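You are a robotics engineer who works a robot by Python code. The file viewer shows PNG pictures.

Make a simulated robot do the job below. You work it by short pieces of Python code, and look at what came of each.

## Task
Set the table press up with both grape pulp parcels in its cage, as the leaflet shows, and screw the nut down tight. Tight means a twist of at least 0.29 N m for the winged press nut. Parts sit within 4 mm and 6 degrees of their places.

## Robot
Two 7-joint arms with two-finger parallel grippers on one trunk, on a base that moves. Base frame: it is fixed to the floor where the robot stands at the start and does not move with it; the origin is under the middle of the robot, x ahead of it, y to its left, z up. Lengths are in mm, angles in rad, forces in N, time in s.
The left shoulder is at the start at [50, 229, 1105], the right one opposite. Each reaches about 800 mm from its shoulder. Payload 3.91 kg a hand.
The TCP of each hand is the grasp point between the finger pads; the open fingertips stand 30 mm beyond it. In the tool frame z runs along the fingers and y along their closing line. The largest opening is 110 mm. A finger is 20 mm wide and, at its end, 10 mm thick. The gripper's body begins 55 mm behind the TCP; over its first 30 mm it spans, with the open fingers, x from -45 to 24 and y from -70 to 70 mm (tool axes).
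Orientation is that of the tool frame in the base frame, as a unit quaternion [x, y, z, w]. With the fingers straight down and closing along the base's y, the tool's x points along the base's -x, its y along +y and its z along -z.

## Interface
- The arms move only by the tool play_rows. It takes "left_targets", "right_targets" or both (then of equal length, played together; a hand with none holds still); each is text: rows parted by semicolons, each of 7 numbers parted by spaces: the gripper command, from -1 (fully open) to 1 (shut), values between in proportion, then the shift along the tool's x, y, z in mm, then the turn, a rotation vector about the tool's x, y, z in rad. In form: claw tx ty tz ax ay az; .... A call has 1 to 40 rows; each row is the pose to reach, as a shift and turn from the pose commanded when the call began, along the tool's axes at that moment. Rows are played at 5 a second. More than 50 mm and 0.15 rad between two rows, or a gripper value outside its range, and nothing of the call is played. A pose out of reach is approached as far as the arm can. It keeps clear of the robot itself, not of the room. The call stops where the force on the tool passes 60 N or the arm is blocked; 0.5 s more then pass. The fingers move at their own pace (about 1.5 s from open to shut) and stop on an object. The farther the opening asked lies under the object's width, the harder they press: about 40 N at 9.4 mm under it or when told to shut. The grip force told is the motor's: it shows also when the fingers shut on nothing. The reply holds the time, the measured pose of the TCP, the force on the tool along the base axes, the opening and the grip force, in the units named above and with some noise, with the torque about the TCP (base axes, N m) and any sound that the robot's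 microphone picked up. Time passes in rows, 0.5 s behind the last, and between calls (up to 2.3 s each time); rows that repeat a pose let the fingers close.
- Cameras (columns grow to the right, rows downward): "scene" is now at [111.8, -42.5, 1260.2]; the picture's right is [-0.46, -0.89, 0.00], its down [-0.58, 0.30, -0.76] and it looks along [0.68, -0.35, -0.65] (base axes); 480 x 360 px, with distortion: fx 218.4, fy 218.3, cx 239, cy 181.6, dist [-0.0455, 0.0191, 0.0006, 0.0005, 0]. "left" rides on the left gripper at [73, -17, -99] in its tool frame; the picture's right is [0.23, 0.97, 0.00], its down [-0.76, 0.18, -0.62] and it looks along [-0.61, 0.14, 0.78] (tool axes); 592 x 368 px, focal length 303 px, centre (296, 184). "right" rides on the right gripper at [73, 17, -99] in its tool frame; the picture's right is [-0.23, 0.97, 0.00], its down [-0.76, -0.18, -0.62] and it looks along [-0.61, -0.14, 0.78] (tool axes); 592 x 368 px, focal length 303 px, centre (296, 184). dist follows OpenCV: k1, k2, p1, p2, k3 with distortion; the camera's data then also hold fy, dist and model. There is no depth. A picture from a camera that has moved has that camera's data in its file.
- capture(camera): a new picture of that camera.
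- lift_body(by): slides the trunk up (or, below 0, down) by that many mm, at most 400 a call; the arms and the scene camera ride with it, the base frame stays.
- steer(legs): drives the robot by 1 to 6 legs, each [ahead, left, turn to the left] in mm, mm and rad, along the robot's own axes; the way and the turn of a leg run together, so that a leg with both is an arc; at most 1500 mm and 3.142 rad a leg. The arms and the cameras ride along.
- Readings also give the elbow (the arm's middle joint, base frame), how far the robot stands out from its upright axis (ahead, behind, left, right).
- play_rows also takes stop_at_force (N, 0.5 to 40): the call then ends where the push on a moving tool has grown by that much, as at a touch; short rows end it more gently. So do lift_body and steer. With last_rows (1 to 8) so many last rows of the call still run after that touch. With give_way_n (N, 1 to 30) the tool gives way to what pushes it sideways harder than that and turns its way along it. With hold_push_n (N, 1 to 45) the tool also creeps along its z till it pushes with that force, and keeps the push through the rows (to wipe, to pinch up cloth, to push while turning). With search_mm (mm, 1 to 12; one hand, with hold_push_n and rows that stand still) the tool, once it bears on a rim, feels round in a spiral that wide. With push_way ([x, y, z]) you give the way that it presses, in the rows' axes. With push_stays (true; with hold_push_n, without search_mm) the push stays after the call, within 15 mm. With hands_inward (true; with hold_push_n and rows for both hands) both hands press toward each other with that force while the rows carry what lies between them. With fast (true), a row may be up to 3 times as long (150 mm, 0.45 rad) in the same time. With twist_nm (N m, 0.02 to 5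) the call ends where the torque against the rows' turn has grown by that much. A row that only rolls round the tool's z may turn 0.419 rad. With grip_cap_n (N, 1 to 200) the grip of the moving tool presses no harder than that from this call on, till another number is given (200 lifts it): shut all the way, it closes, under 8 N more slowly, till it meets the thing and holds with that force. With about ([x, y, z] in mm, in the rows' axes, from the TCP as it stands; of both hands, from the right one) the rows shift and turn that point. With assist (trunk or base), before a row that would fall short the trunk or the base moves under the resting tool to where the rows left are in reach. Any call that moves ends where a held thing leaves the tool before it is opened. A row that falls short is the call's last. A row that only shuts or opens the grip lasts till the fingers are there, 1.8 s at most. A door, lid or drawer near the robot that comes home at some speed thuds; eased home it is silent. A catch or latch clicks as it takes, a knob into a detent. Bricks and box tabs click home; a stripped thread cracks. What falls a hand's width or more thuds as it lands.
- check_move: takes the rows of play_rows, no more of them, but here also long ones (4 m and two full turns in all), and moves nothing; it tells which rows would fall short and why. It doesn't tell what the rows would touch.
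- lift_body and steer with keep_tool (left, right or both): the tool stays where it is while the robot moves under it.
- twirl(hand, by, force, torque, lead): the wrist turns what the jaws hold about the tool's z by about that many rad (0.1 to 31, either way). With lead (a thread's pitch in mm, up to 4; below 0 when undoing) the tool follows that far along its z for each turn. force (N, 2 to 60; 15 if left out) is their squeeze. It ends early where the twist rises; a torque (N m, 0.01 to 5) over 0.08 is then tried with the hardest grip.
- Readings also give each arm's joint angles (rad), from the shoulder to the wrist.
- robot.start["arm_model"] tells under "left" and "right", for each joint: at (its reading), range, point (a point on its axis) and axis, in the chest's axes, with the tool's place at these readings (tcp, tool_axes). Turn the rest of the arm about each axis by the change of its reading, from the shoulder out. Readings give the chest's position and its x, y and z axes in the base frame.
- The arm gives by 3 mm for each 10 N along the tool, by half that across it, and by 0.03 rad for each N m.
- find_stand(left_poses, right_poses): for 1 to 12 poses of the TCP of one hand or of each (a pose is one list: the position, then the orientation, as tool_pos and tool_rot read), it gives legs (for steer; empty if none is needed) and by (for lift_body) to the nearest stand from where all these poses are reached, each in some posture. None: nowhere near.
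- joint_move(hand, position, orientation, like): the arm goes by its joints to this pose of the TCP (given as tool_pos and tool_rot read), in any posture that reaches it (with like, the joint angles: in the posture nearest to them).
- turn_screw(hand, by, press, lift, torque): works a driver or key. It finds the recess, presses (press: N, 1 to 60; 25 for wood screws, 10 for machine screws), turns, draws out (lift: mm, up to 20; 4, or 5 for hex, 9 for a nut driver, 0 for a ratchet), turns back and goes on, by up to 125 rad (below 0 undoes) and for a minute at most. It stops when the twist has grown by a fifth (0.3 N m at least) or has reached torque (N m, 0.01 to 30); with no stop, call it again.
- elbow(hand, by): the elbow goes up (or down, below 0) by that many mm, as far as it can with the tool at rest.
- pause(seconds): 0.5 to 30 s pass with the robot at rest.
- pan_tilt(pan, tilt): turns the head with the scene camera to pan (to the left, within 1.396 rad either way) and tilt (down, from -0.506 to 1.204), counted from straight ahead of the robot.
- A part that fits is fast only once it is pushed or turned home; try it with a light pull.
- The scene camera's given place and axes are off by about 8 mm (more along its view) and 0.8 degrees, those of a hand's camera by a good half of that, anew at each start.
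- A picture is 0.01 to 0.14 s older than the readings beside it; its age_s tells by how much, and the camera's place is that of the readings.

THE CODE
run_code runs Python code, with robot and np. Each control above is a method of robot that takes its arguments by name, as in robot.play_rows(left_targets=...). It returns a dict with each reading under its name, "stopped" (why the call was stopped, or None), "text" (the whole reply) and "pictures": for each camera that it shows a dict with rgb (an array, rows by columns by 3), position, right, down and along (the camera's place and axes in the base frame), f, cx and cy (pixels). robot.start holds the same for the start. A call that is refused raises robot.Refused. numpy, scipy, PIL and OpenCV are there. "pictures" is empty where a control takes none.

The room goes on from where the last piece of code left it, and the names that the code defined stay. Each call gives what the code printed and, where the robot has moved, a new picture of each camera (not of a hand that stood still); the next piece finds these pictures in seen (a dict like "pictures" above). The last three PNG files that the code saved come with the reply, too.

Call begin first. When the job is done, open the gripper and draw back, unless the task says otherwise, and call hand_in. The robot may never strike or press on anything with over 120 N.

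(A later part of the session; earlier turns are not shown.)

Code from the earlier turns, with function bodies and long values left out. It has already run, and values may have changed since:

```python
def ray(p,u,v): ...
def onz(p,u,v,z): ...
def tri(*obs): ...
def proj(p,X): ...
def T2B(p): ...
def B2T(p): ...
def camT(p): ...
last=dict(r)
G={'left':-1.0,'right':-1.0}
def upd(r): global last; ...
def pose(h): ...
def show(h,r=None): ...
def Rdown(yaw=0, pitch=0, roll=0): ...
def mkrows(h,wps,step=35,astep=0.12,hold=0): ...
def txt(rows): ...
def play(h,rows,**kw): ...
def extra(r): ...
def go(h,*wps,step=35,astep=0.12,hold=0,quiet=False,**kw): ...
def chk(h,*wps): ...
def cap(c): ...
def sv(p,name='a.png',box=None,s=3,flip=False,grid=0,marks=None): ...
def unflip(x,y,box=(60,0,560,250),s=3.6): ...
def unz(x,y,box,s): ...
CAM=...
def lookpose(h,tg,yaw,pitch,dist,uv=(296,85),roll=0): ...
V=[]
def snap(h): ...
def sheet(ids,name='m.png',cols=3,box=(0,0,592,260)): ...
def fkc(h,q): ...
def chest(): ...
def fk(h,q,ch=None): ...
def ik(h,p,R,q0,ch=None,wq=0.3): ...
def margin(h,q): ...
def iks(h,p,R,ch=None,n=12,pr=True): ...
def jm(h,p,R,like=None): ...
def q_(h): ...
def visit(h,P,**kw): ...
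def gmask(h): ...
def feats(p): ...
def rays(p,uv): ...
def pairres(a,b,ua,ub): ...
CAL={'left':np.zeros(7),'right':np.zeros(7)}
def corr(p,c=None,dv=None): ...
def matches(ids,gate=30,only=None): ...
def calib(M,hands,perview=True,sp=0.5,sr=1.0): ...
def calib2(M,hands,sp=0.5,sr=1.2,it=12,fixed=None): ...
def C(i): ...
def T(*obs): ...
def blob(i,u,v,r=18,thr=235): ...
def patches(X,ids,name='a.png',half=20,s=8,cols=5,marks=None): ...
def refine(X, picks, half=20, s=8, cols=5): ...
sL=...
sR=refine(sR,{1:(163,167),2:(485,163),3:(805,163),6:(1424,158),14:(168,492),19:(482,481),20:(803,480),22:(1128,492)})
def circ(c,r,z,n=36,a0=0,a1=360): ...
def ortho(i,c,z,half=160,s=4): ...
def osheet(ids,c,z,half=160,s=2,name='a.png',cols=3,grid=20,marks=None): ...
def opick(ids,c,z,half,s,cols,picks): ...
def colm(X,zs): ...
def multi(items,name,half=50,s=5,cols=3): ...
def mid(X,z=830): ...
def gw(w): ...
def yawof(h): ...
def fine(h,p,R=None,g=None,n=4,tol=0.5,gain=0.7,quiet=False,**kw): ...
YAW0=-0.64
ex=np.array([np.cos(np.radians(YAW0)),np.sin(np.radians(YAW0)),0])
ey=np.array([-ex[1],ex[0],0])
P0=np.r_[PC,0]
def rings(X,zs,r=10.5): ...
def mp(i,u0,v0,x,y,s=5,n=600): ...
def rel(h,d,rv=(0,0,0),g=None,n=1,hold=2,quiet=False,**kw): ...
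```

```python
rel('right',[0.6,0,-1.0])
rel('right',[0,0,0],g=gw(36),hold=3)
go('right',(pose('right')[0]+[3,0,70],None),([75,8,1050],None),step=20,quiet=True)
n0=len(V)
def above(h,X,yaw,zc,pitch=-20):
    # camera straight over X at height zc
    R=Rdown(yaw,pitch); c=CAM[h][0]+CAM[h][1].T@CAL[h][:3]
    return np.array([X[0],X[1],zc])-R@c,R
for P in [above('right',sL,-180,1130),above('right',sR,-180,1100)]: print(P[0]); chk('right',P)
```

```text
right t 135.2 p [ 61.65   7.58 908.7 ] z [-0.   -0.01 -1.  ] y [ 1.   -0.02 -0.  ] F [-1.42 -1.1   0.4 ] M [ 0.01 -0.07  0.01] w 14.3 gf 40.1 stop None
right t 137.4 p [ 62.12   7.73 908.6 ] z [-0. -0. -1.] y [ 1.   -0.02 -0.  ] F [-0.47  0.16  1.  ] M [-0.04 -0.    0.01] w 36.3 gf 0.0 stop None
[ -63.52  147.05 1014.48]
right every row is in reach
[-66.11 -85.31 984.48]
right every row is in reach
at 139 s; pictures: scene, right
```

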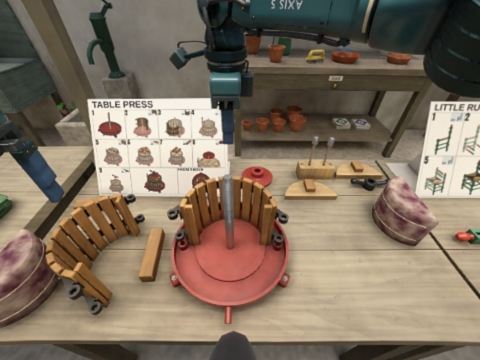

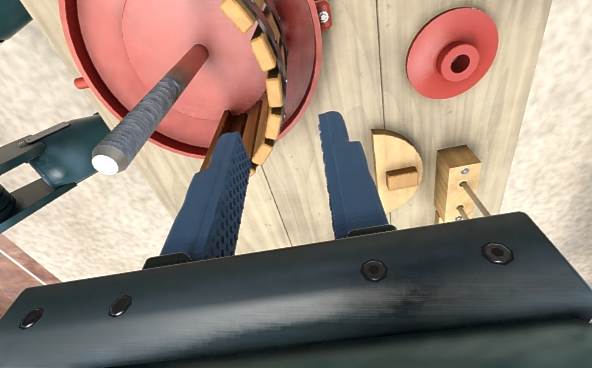

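```python
def axview(h,X,yaw,zc,via=1070,pitch=-20):
    P=above(h,X,yaw,zc,pitch); p,R=pose(h)
    w=[([p[0],p[1],max(via,p[2])],None,-1),([P[0][0],P[0][1],max(via,P[0][2])],P[1]),P]
    go(h,*w,quiet=True,hold=1,astep=0.14); 
    if 'out of reach' in last['text'] or last['stopped']: extra(last)
    fine(h,*P,n=1,quiet=True); return snap(h)
a=axview('right',sR,-90,1075); b=axview('right',sL,-90,1095)
ZS=[786.2,807,820,889,902]
def axsheet(items,name='a.png',half=22,s=16):
    multi([(mid(X,850),i,rings(X,zs)) for X,i,zs in items],name,half,s,len(items))
    for X,i,zs in items: print(i,'cam off',C(i)['position']-[X[0],X[1],0])
axsheet([(sL,b['id'],[902]),(sR,a['id'],[889])],half=26)
osheet([b['id']],sL,902,25,14,'b.png',1,5,marks=rings(sL,[902])); osheet([a['id']],sR,889,25,14,'c.png',1,5,marks=rings(sR,[889]))
```

```text
33 cam off [  -0.89    1.12 1094.05]
32 cam off [  -1.56   -1.48 1074.04]
at 146 s; pictures: scene, right, a.png, b.png, c.png
```

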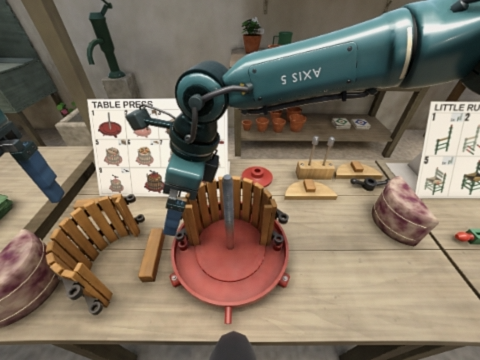

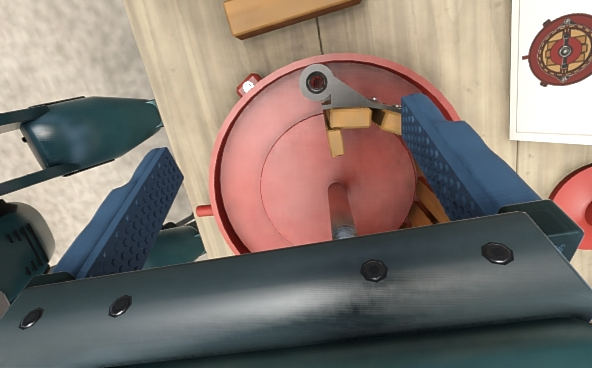

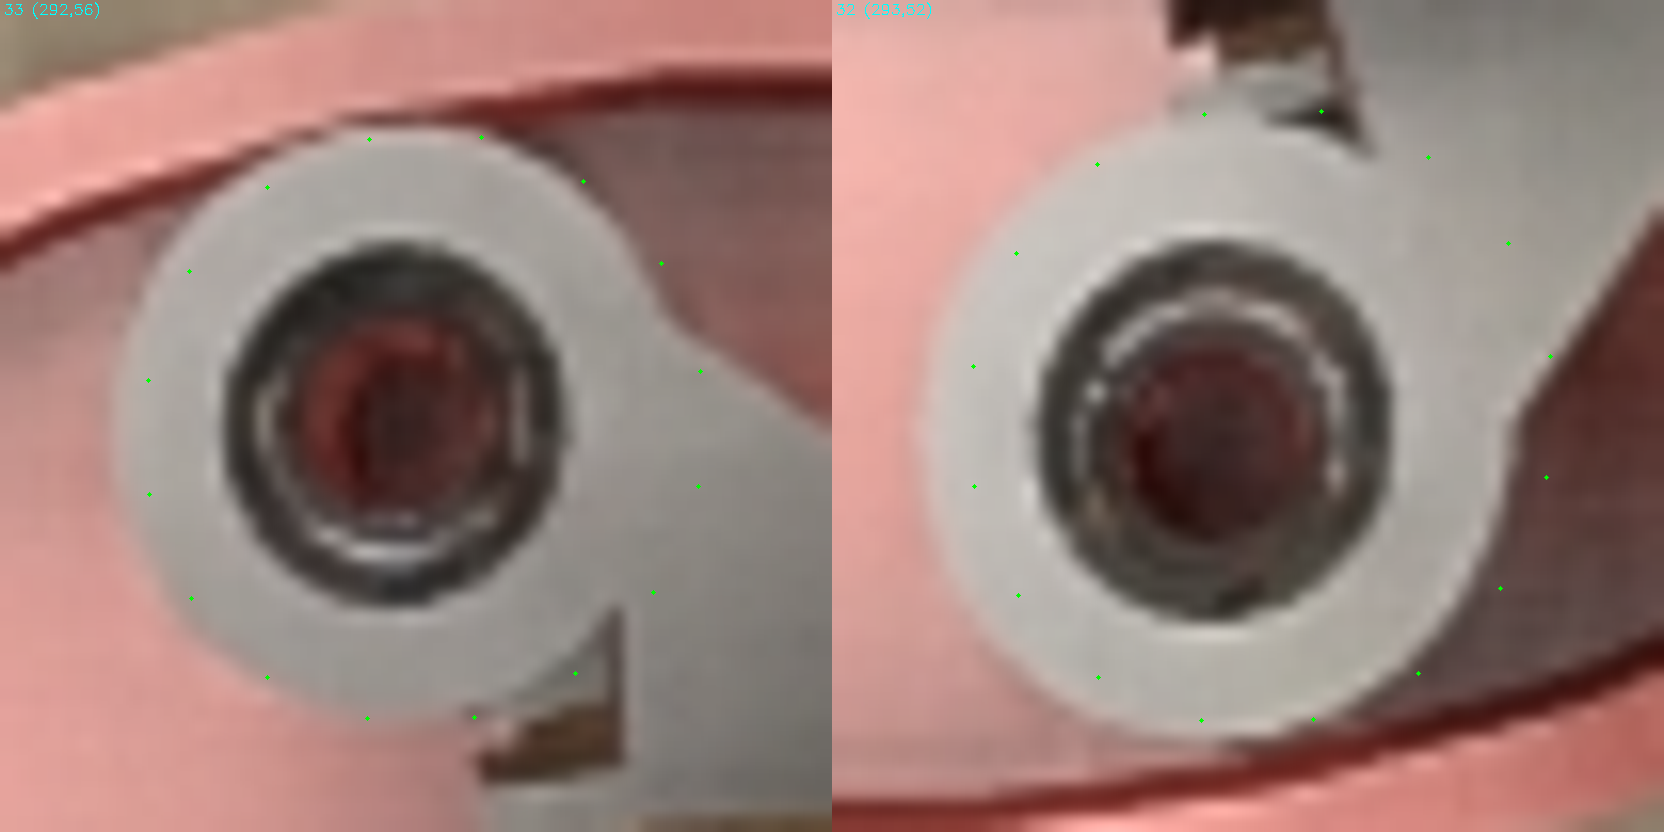

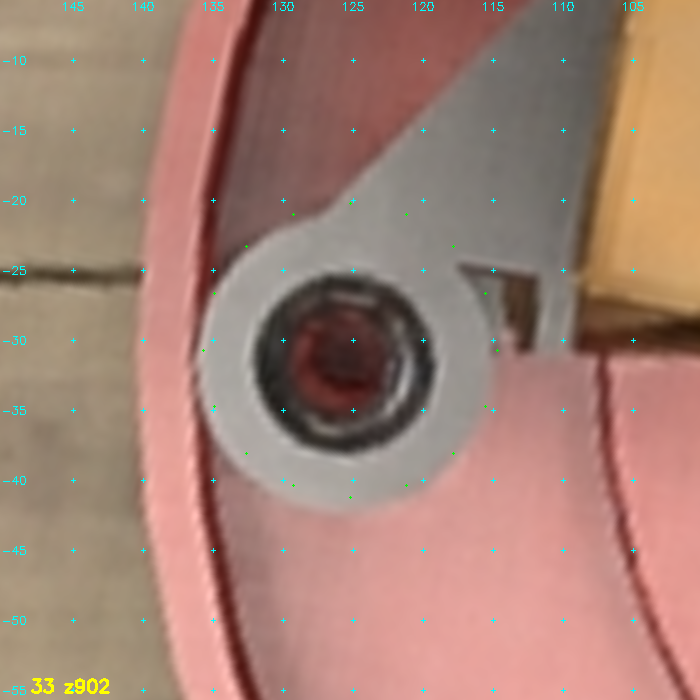

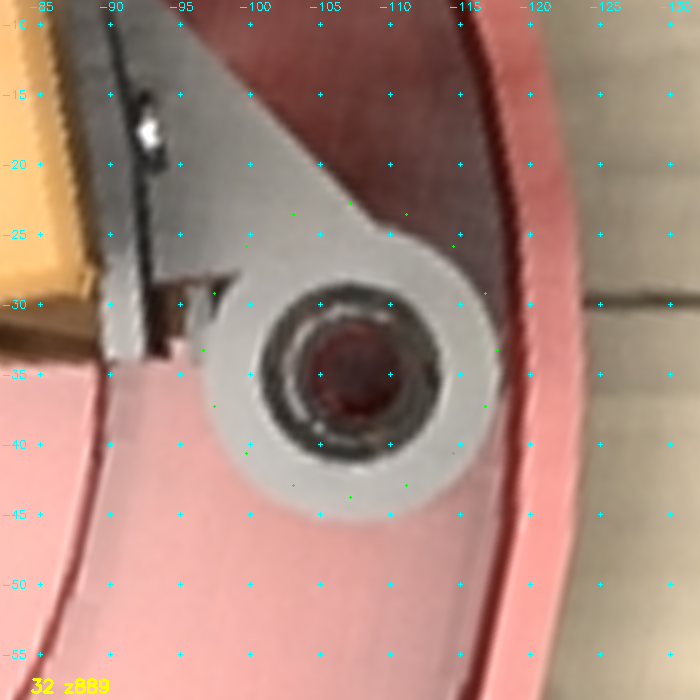

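```python
go('right',([-55,90,1080],None),([-20,-280,1080],Rdown(-90,0)),quiet=True)
osheet([15,16,17,18,23,24],(-90,440),860,120,2.5,name='a.png')
osheet([0,6,7,8,13,25],(50,-440),860,120,2.5,name='b.png')
```

```text
at 150 s; pictures: scene, right, a.png, b.png
```

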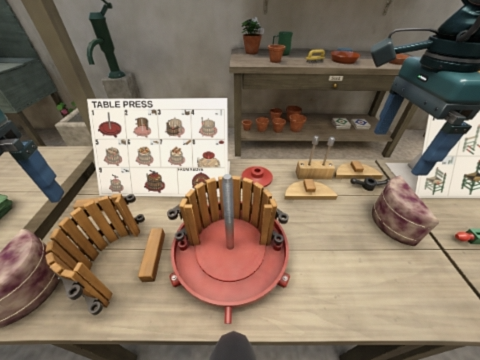

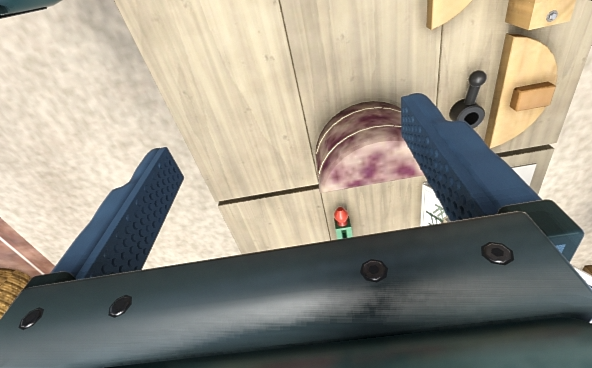

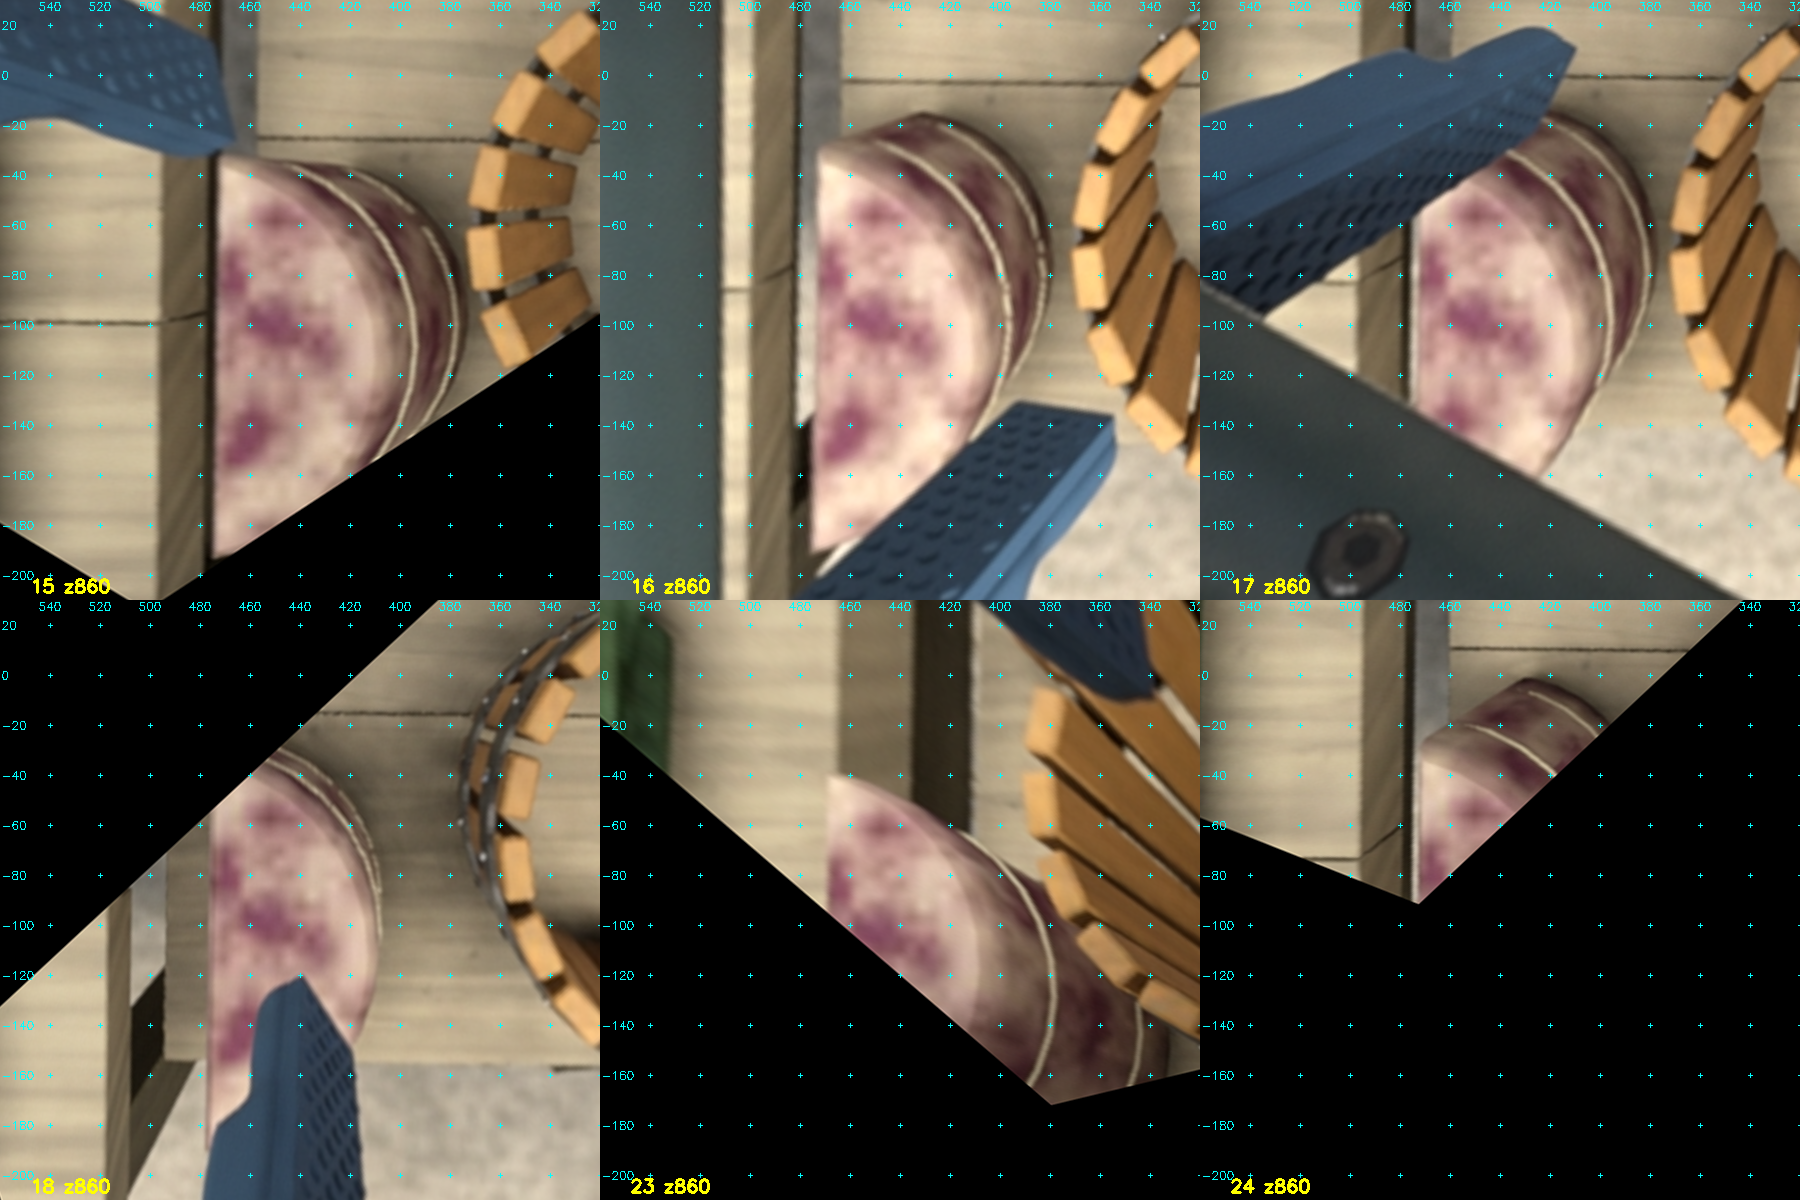

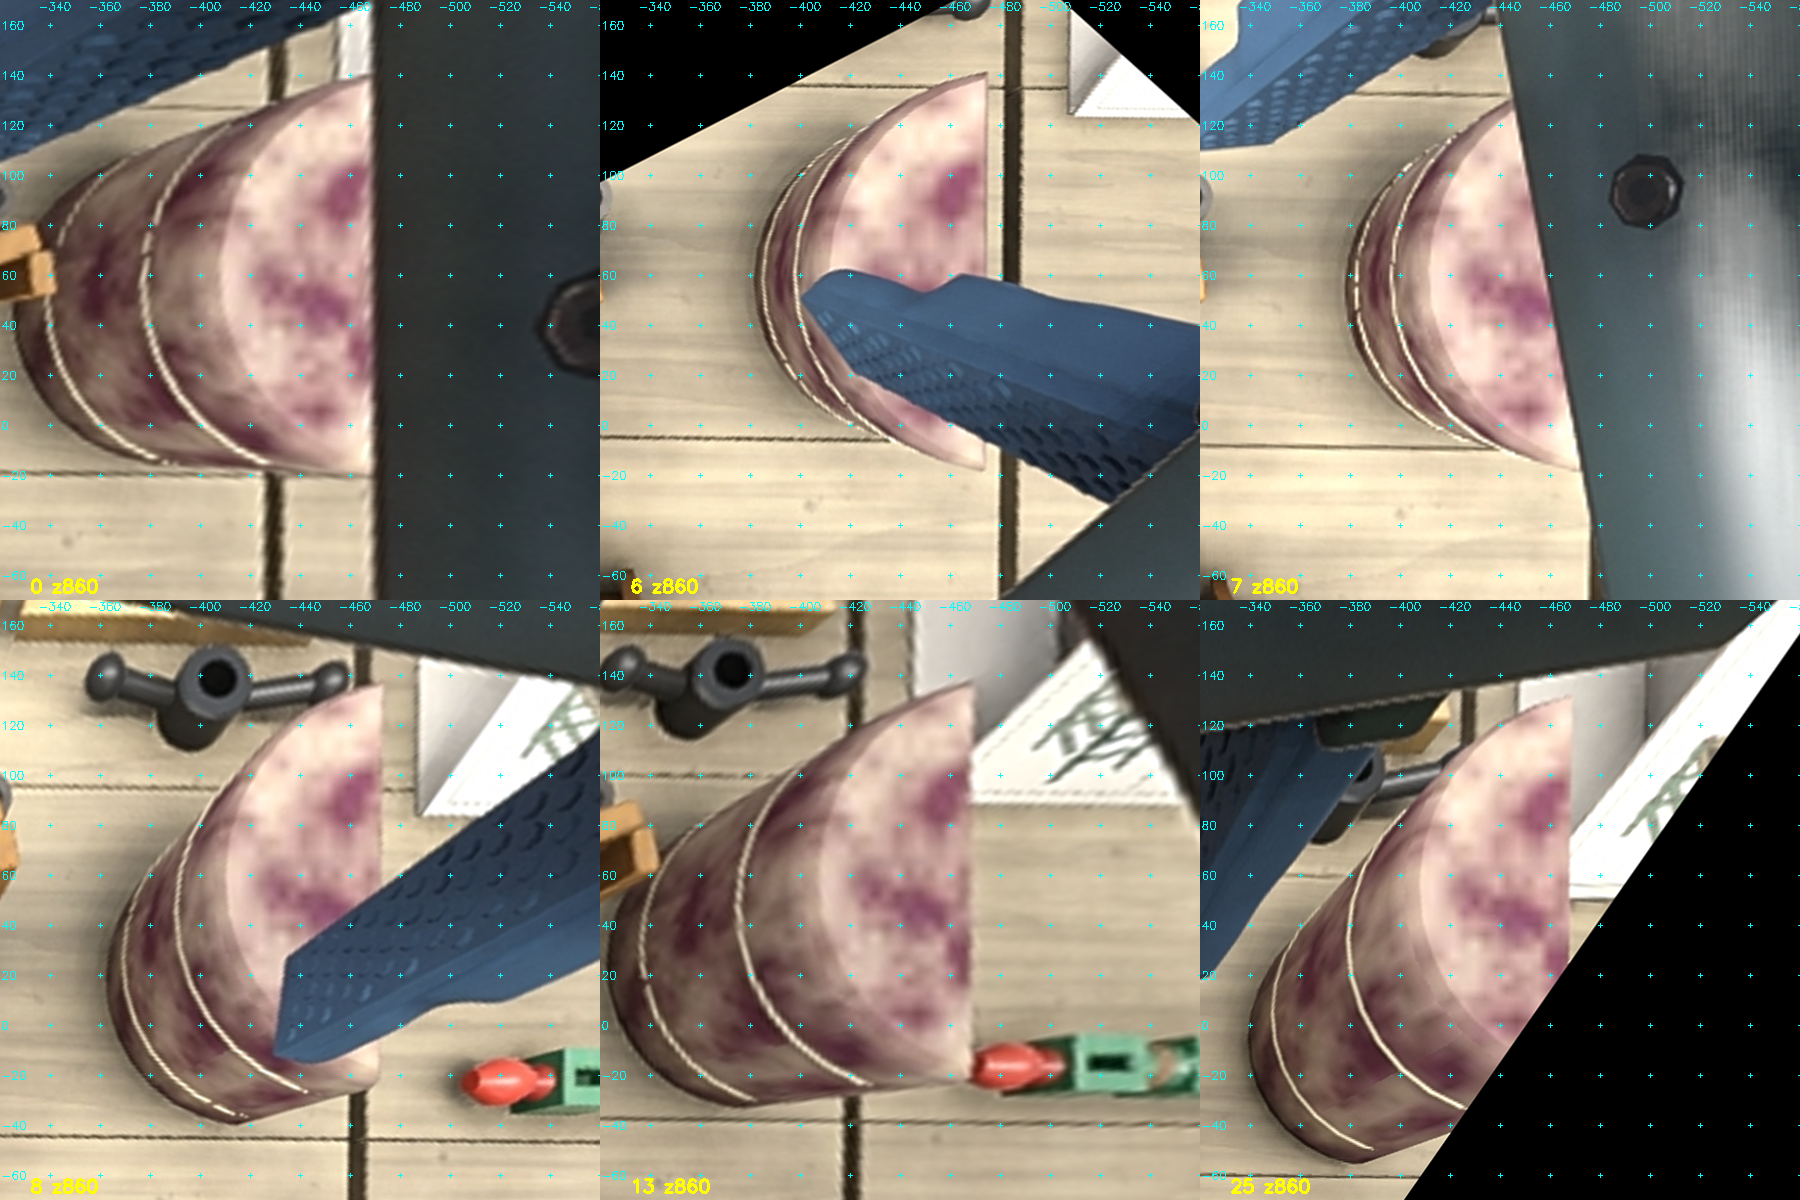

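```python
cL=np.array([-61,264.7]); aL=-2.55
gp=np.r_[cL+95*np.array([-np.sin(np.radians(aL)),np.cos(np.radians(aL))]),879]
print(gp,q_('left'))
chk('left',(gp+[0,0,100],Rdown(aL)),(gp,None),(gp+[0,0,150],None),([-150,220,1030],Rdown(45)),([-190,100,1030],Rdown(89.4)),([-190,9,1030],None),([-155,9,1030],None),([-155,9,908],None),([-127,9,908],None))
chk('left',(gp+[0,0,100],Rdown(90)),(gp+[0,0,100],Rdown(180+aL)),(gp,None),(gp+[0,0,150],None),([-150,220,1030],Rdown(225)),([-190,100,1030],Rdown(269.4)),([-190,9,1030],None),([-155,9,1030],None),([-155,9,908],None),([-127,9,908],None))
```

```text
[-56.77 359.61 879.  ] [ 1.76  1.28 -1.26  2.15 -1.23  1.95 -2.02]
left every row is in reach
left left hand would fall short: row 11, 12, 13, 14 (row 11: joint 6, 7 at its end (1 is at the shoulder); short by 28.0 mm and 2.042 rad; another posture of the arm reaches the last pose; with assist the robot looks for a place from which the rows are in reach)
at 150 s; pictures: scene
```

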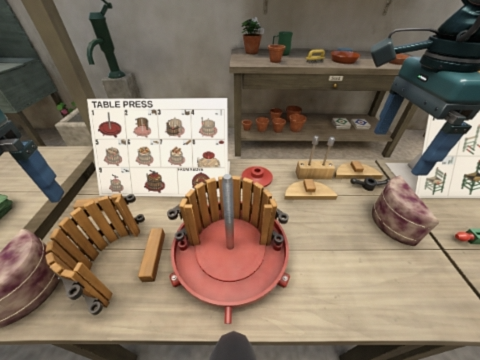

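```python
fine('left',gp+[0,0,60],Rdown(aL),gw(40))
p0=snap('left'); sv(p0,'a.png',(150,0,450,250),4,marks=proj(corr(p0),[gp+[0,0,9.5]]))
go('left',(gp+[0,0,6],Rdown(aL)),step=15,stop_at_force=8)
fine('left',gp,Rdown(aL))
```

```text
left t 152.6 p [-55.41 358.57 938.5 ] z [ 0.    0.01 -1.  ] y [0.05 1.   0.01] F [-0.44  0.38 -0.3 ] M [ 0.01  0.03 -0.01] w 39.7 gf 0.0 stop None
left t 155.3 p [-59.04 362.22 887.  ] z [-0.  0. -1.] y [0.05 1.   0.  ] F [ 0.41 -0.29  0.1 ] M [-0.01 -0.06  0.  ] w 39.7 gf 0.1 stop None
  >> left joints allow a turn about the tool's z of: [0.349, -5.585]
left t 157.8 p [-55.91 360.41 879.3 ] z [-0.01  0.   -1.  ] y [0.04 1.   0.  ] F [-0.06 -0.13 -0.7 ] M [ 0.   -0.01  0.04] w 39.7 gf 0.1 stop None
at 158 s; pictures: scene, left, a.png
```

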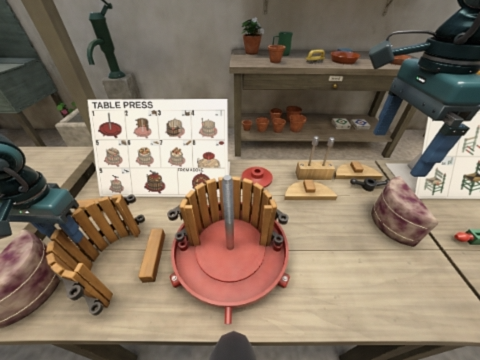

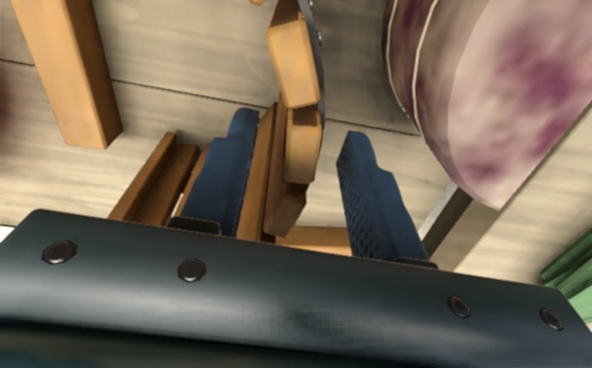

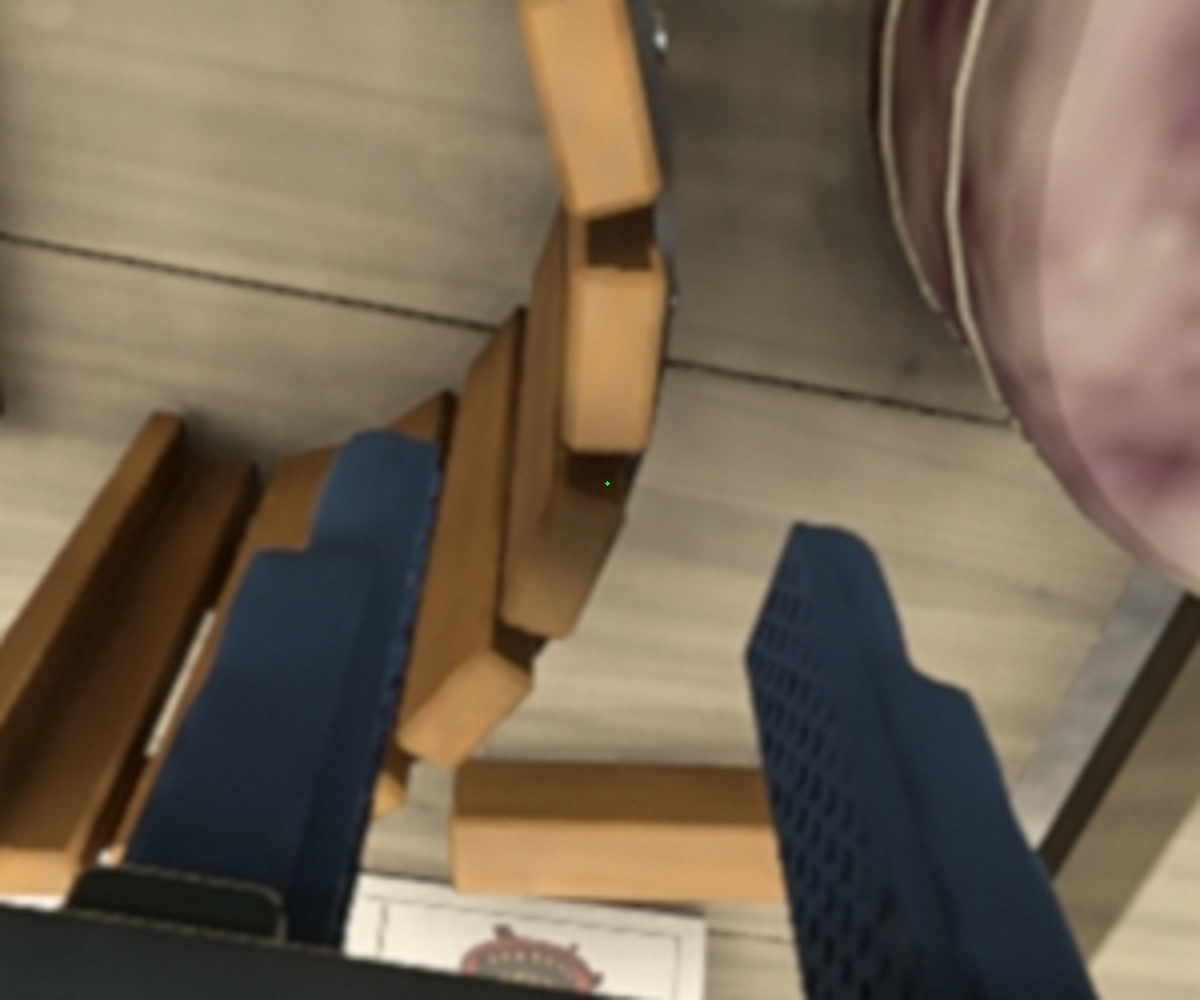

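```python
p1=snap('left')
rel('left',[0,0,0],g=gw(24),hold=1,quiet=True); rel('left',[0,0,0],g=1,hold=3)
p2=snap('left'); gpL=pose('left'); print(yawof('left'))
rel('left',[0,0,25],n=3,hold=3); p3=snap('left')
sheet([p1['id'],p2['id'],p3['id']],cols=1)
go('left',([-57,360,1030],None),step=25,quiet=True)
go('left',([-150,220,1030],Rdown(45)),([-190,100,1030],Rdown(90+YAW0)),([-190,10,1030],None),step=25,astep=0.09)
```

```text
left t 160.0 p [-55.85 359.9  879.3 ] z [-0. -0. -1.] y [ 0.05  1.   -0.  ] F [ 0.5  -2.47 -0.3 ] M [-0.06 -0.04 -0.03] w 14.5 gf 40.3 stop None
-2.6441096514795164
left t 161.3 p [-56.33 358.48 903.7 ] z [-0. -0. -1.] y [ 0.05  1.   -0.  ] F [ 0.73 -0.6  -6.3 ] M [ 0.24 -0.03  0.  ] w 14.5 gf 40.1 stop None
left t 167.9 p [-192.19    9.95 1028.2 ] z [-0. -0. -1.] y [-1.    0.01  0.  ] F [ 0.19  0.38 -5.8 ] M [0.04 0.24 0.01] w 14.5 gf 39.8 stop None
  >> left joints allow a turn about the tool's z of: [3.316, -3.491]
at 168 s; pictures: scene, left, m.png
```

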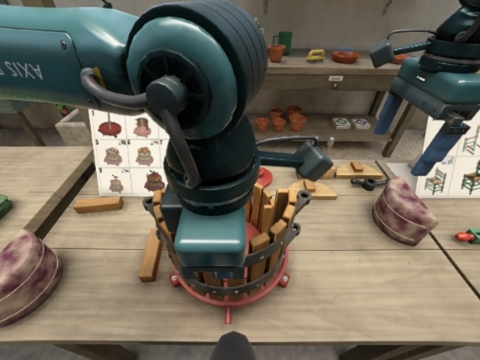

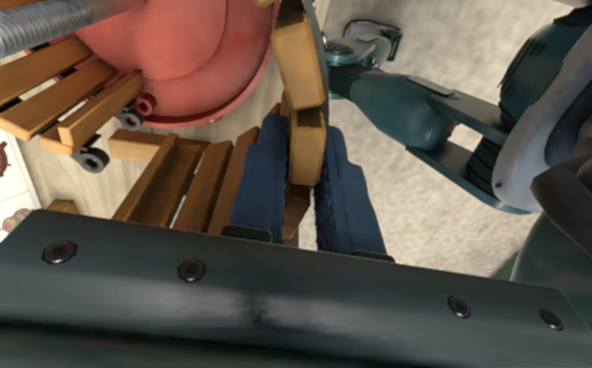

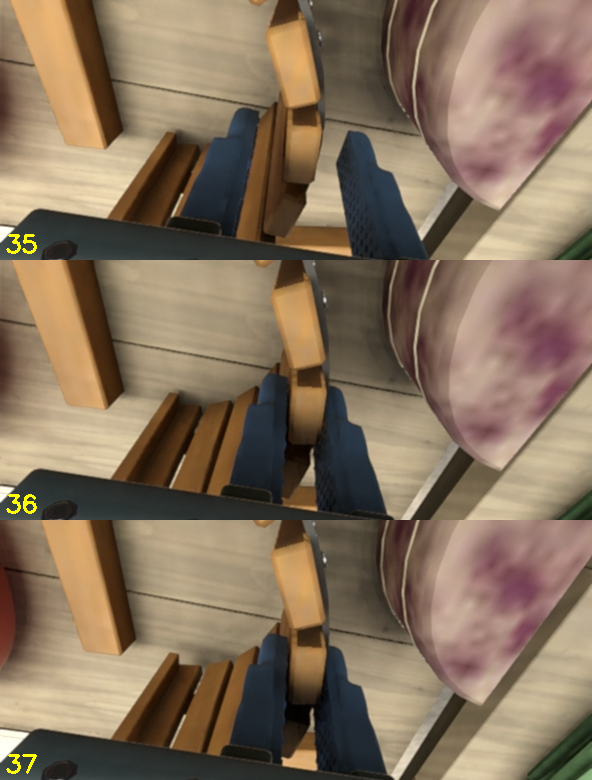

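```python
Rf=Rdown(90+YAW0-0.1)
tf=P0-95*ex+0.9*ey
fine('left',tf-27*ex+[0,0,1028],Rf,n=2)
go('left',(tf-27*ex+[0,0,975],Rf),step=15,stop_at_force=5)
fine('left',tf-27*ex+[0,0,975],Rf,n=2)
go('left',(tf-27*ex+[0,0,935],Rf),step=10,stop_at_force=5)
fine('left',tf-27*ex+[0,0,935],Rf,n=2)
```

```text
left t 169.4 p [-152.65   12.09 1027.7 ] z [-0. -0. -1.] y [-1.    0.01  0.  ] F [-0.03 -0.22 -6.3 ] M [ 0.    0.22 -0.02] w 14.5 gf 40.5 stop None
left t 171.8 p [-155.22   10.3   978.  ] z [-0.  0. -1.] y [-1.    0.01  0.  ] F [ 0.76 -0.06 -6.5 ] M [0.02 0.23 0.  ] w 14.5 gf 40.3 stop None
  >> left joints allow a turn about the tool's z of: [3.142, -3.665]
left t 172.8 p [-153.76   10.36  975.9 ] z [-0.  0. -1.] y [-1.    0.01  0.  ] F [ 0.22 -0.03 -6.4 ] M [-0.04  0.24  0.  ] w 14.5 gf 39.7 stop None
left t 174.9 p [-155.03   10.68  933.1 ] z [ 0.  0. -1.] y [-1.    0.01  0.  ] F [-0.32 -1.58 -6.2 ] M [0.01 0.25 0.  ] w 14.5 gf 40.5 stop None
  >> left joints allow a turn about the tool's z of: [3.142, -2.793]
left t 175.5 p [-153.86   10.96  934.9 ] z [-0.  0. -1.] y [-1.    0.01  0.  ] F [ 0.48  1.11 -6.8 ] M [ 0.02  0.25 -0.01] w 14.5 gf 39.4 stop None
at 176 s; pictures: scene, left
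```

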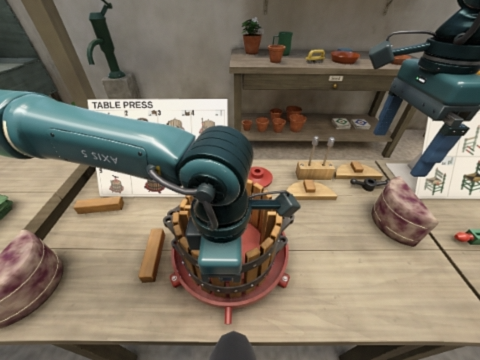

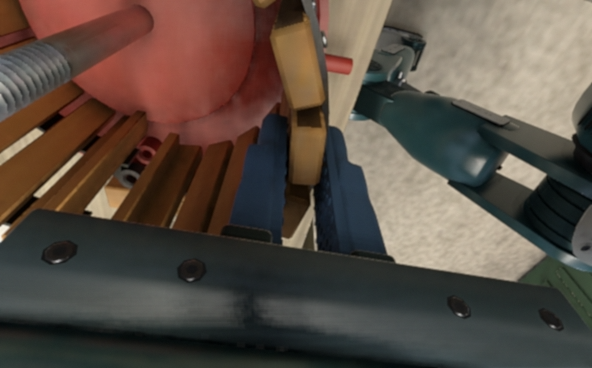

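```python
go('left',(tf-27*ex+[0,0,915],Rf),step=5,stop_at_force=5)
fine('left',tf-27*ex+[0,0,914],Rf,n=2)
rel('left',[0,0,-9],n=6,hold=0,stop_at_force=5)
upd(robot.pause(seconds=0.5)); show('left'); print(yawof('left'))
```

```text
left t 176.8 p [-154.14   10.86  915.6 ] z [ 0.  0. -1.] y [-1.  0. -0.] F [ 0.16 -0.16 -5.7 ] M [ 0.01  0.25 -0.02] w 14.5 gf 40.4 stop None
  >> left joints allow a turn about the tool's z of: [3.142, -2.793]
left t 178.1 p [-155.22   10.93  913.6 ] z [ 0.  0. -1.] y [-1.    0.01 -0.  ] F [-0.35 -0.22 -6.8 ] M [ 0.02  0.23 -0.02] w 14.5 gf 40.2 stop None
left t 179.7 p [-156.67   11.82  908.9 ] z [ 0.01  0.   -1.  ] y [-1.    0.01 -0.01] F [-0.35  0.73 -5.3 ] M [-0.02  0.19  0.01] w 14.5 gf 39.9 stop stopped in row 5 (left hand): the force on the tool changed by as much as was asked; the commanded pose now lies on the row's line, as far along as the tool got
left t 180.2 p [-156.58   11.85  909.  ] z [ 0.01  0.   -1.  ] y [-1.    0.01 -0.01] F [-0.41 -0.35 -5.8 ] M [-0.02  0.22  0.02] w 14.5 gf 40.0 stop None
89.21010229015404
at 180 s; pictures: scene, left
```

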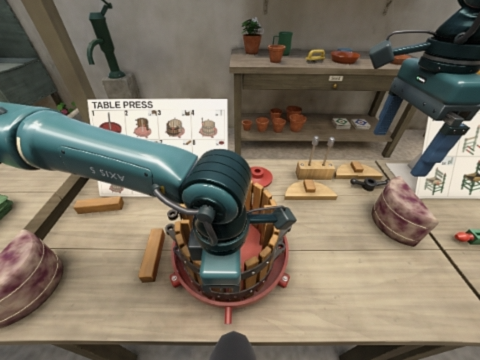

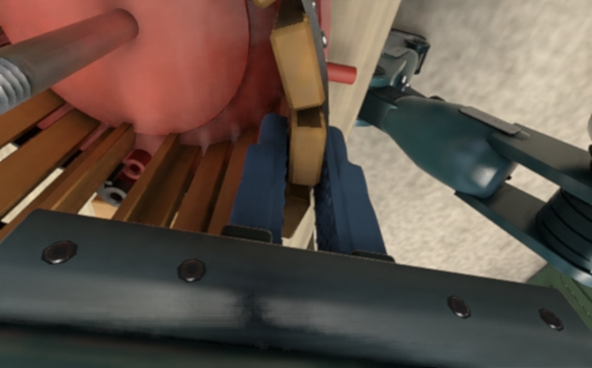

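```python
pa=snap('left')
for off in (-20,-13,-6):
    p=pose('left')[0]; t=tf+off*ex
    rel('left',[t[0]-p[0],(t[1]-p[1])*0.7,np.clip(909.0-p[2],-0.5,0.5)],n=4,hold=1,stop_at_force=6)
pb=snap('left')
sv(pa,'a.png',(0,60,240,220),4); sv(pb,'b.png',(0,60,240,220),4)
```

```text
left t 181.4 p [-145.63   12.52  909.6 ] z [ 0.  0. -1.] y [-1.    0.01 -0.  ] F [-0.41 -0.66 -5.7 ] M [-0.04  0.29  0.13] w 14.5 gf 40.2 stop None
left t 182.5 p [-139.     10.62  907.5 ] z [ 0. -0. -1.] y [-1.    0.01 -0.  ] F [-0.1  -0.66 -2.1 ] M [-0.14  0.34 -0.04] w 14.5 gf 39.9 stop None
left t 183.4 p [-138.62   10.74  907.6 ] z [ 0. -0. -1.] y [-1.    0.02 -0.  ] F [ 0.76  1.2  -4.3 ] M [0.03 0.29 0.01] w 14.5 gf 40.1 stop stopped in row 2 (left hand): the force on the tool changed by as much as was asked; the commanded pose now lies on the row's line, as far along as the tool got
at 183 s; pictures: scene, left, a.png, b.png
```

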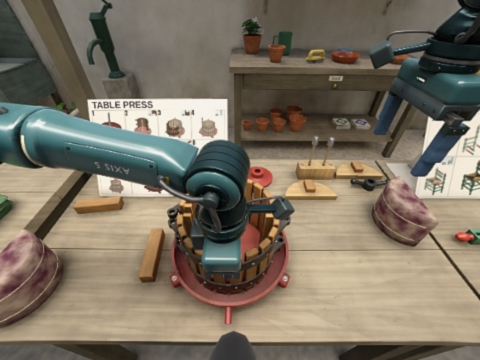

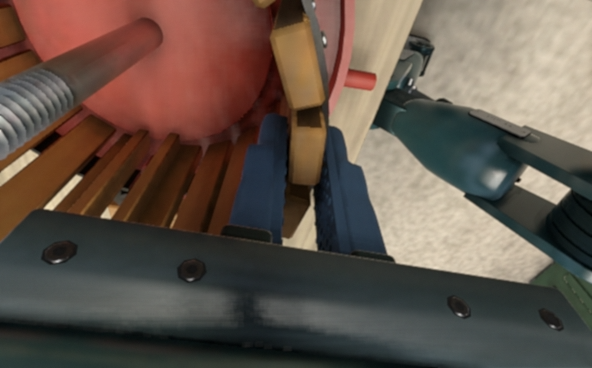

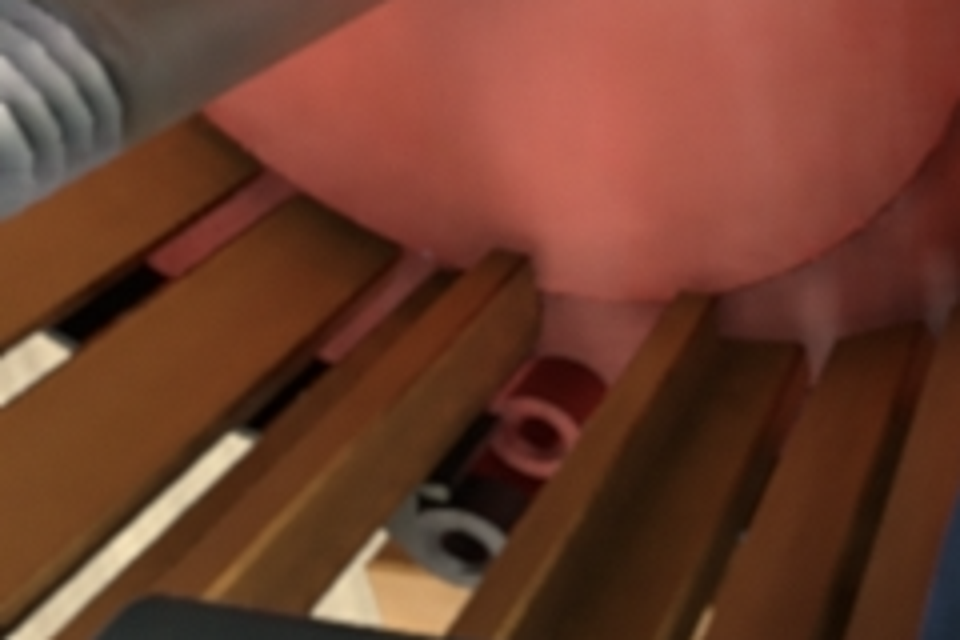

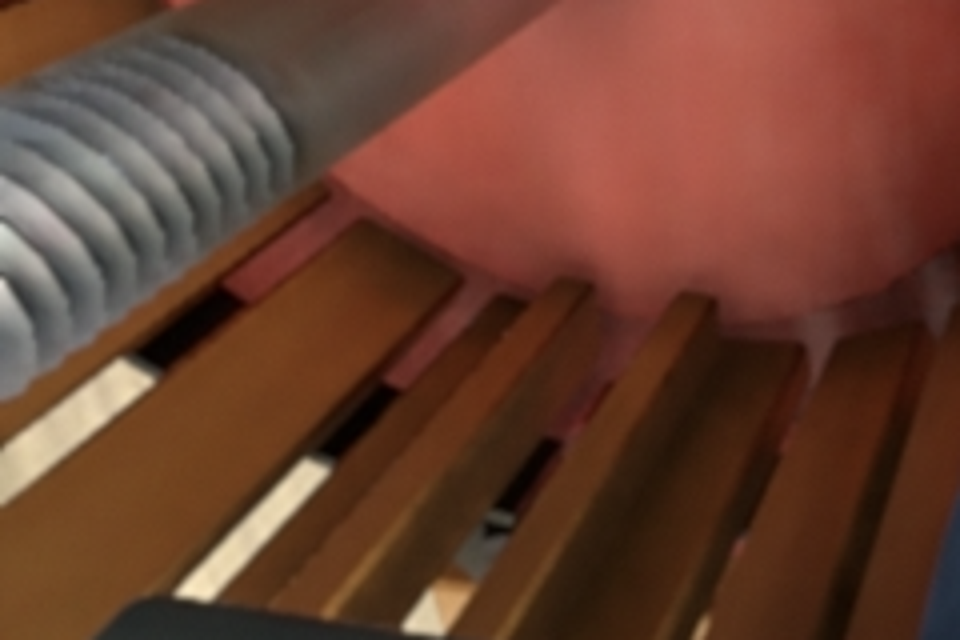

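```python
Pv=lookpose('right',[-35,-107,850],-260,25,220); print(Pv[0])
chk('right',([0,-260,1050],Rdown(-180)),Pv)
```

```text
[ -27.47 -153.36  946.29]
right every row is in reach
at 183 s; pictures: scene
```

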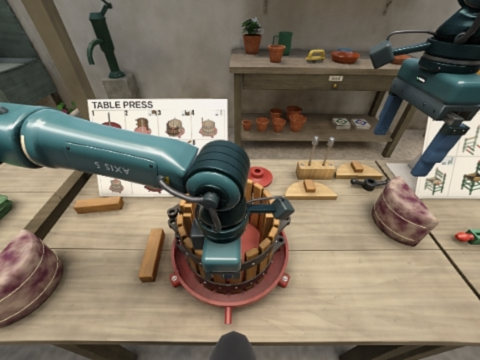

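```python
Pv=lookpose('right',[-35,-107,850],-260,25,250)
go('right',([0,-260,1050],Rdown(-180)),([0,-240,1020],Rdown(-250,10)),quiet=True,astep=0.14)
p=visit('right',Pv); sv(p,'a.png',(130,0,460,240),5)
show('left')
```

```text
40 [ -23.04 -173.98  965.  ] 4.0
left t 189.2 p [-138.77   10.58  907.6 ] z [ 0.01 -0.   -1.  ] y [-1.    0.02 -0.01] F [ 0.98  0.54 -3.1 ] M [-0.03  0.19  0.01] w 14.5 gf 40.1 stop None
at 189 s; pictures: scene, right, a.png
```

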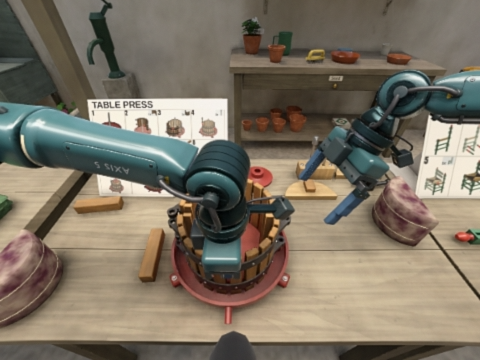

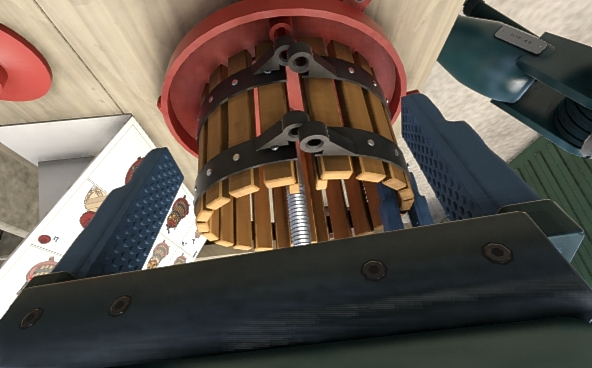

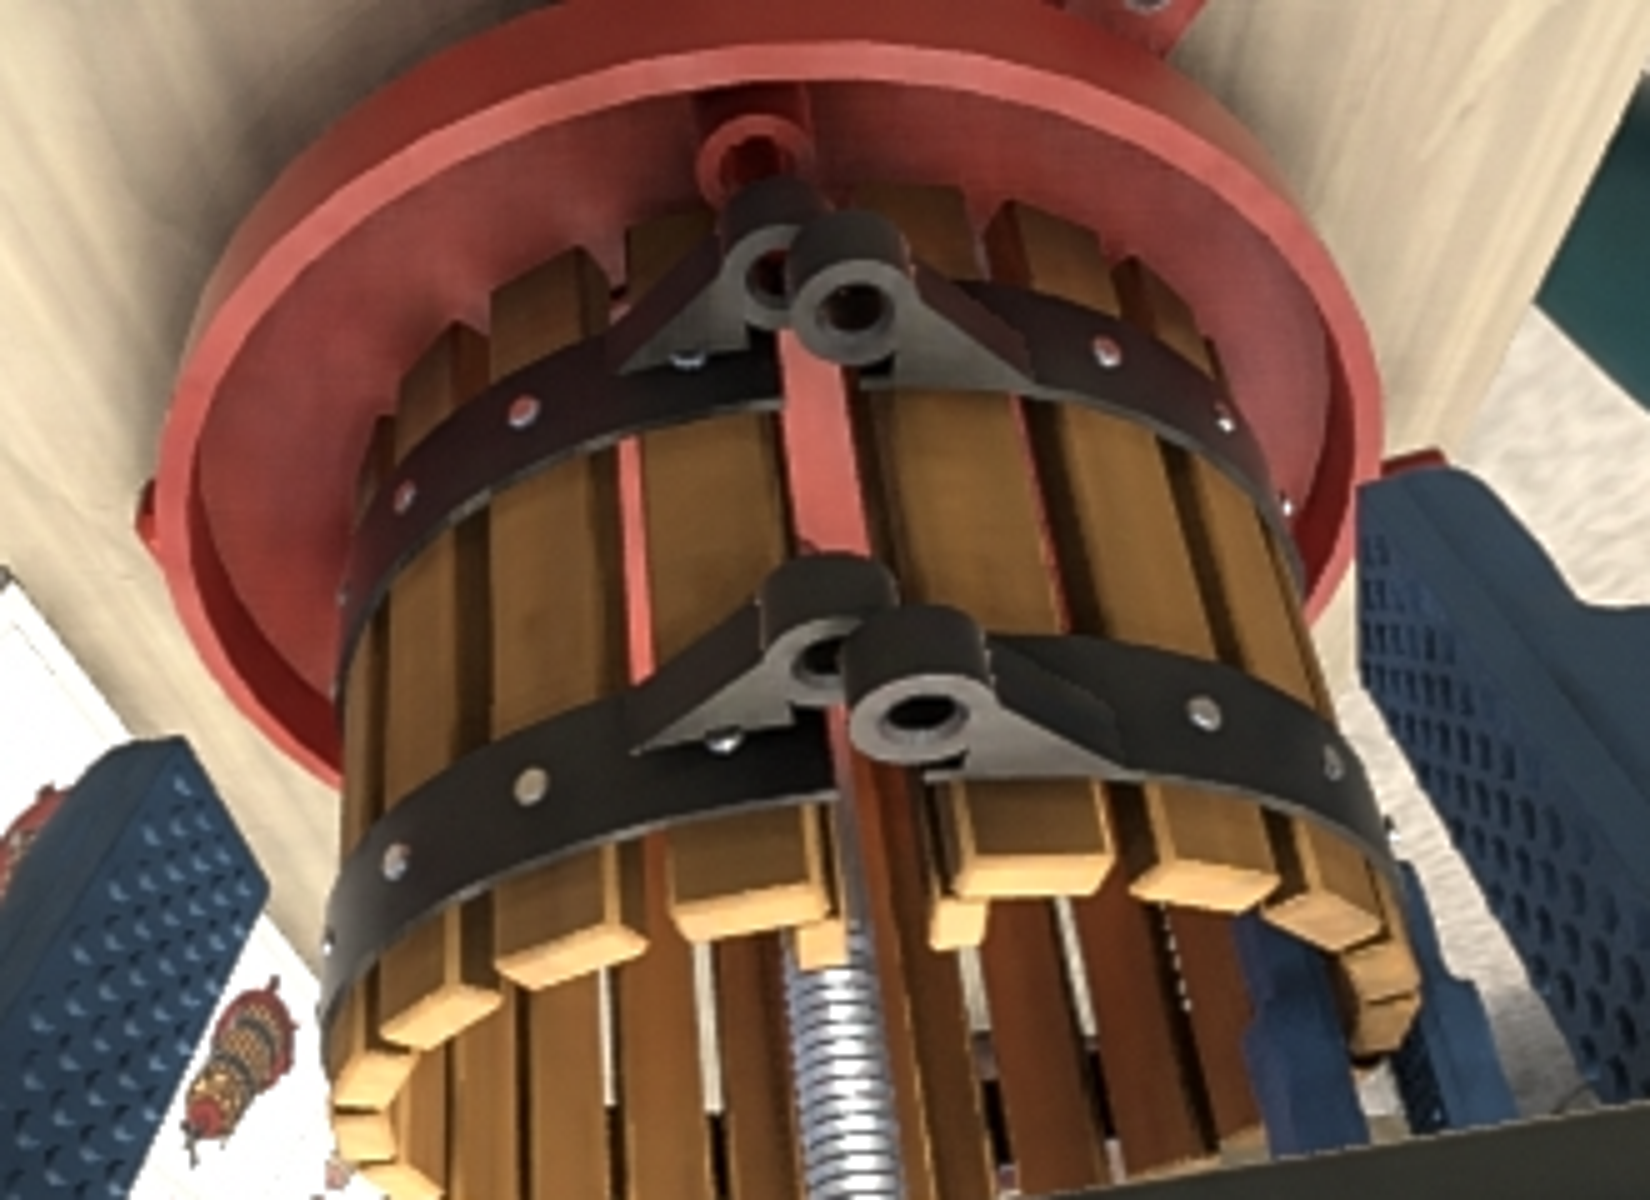

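```python
Pv=lookpose('right',[-30,125,850],-150,15,260); print(Pv[0])
w=[([20,-200,1060],Rdown(-220,0)),([90,-50,1060],Rdown(-180,0)),([90,120,1050],Rdown(-150,10)),Pv]
chk('right',*w)
```

```text
[ 17.29 147.86 985.65]
right right hand would fall short: row 6, 7 (row 6: joint 2 at its end (1 is at the shoulder); short by 63.0 mm and 0.209 rad; no clear posture reaches the last pose from here; it does with the base 71.0 mm ahead and 71.0 to the left; it does with the tool turned by [0.419, -0.297, -0.087] rad about the base axes; with assist the robot looks for a place from which the rows are in reach)
at 189 s; pictures: scene
```

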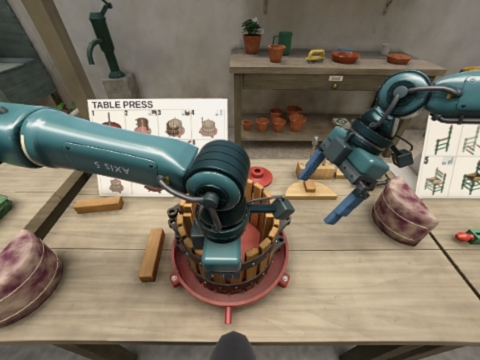

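```python
rel('left',[0,0,-0.5],g=gw(34),hold=3)
rel('left',[0,0,60],n=4,hold=0,quiet=True)
go('left',([-150,100,1010],Rdown(90)),([-60,230,1030],Rdown(180,0)),([-40,230,1010],Rdown(255,10),-1),quiet=True,astep=0.14)
Pv=lookpose('left',[-32,125,850],260,25,250); print(Pv[0])
p=visit('left',Pv); sv(p,'a.png',(130,0,460,240),5)
```

```text
left t 190.6 p [-139.53   10.65  908.3 ] z [ 0.01 -0.   -1.  ] y [-1.    0.02 -0.01] F [0.28 0.09 0.3 ] M [0.   0.   0.01] w 34.5 gf 0.0 stop None
[-23.24 192.57 967.47]
41 [-23.51 192.69 968.  ] 0.6
at 198 s; pictures: scene, left, a.png
```

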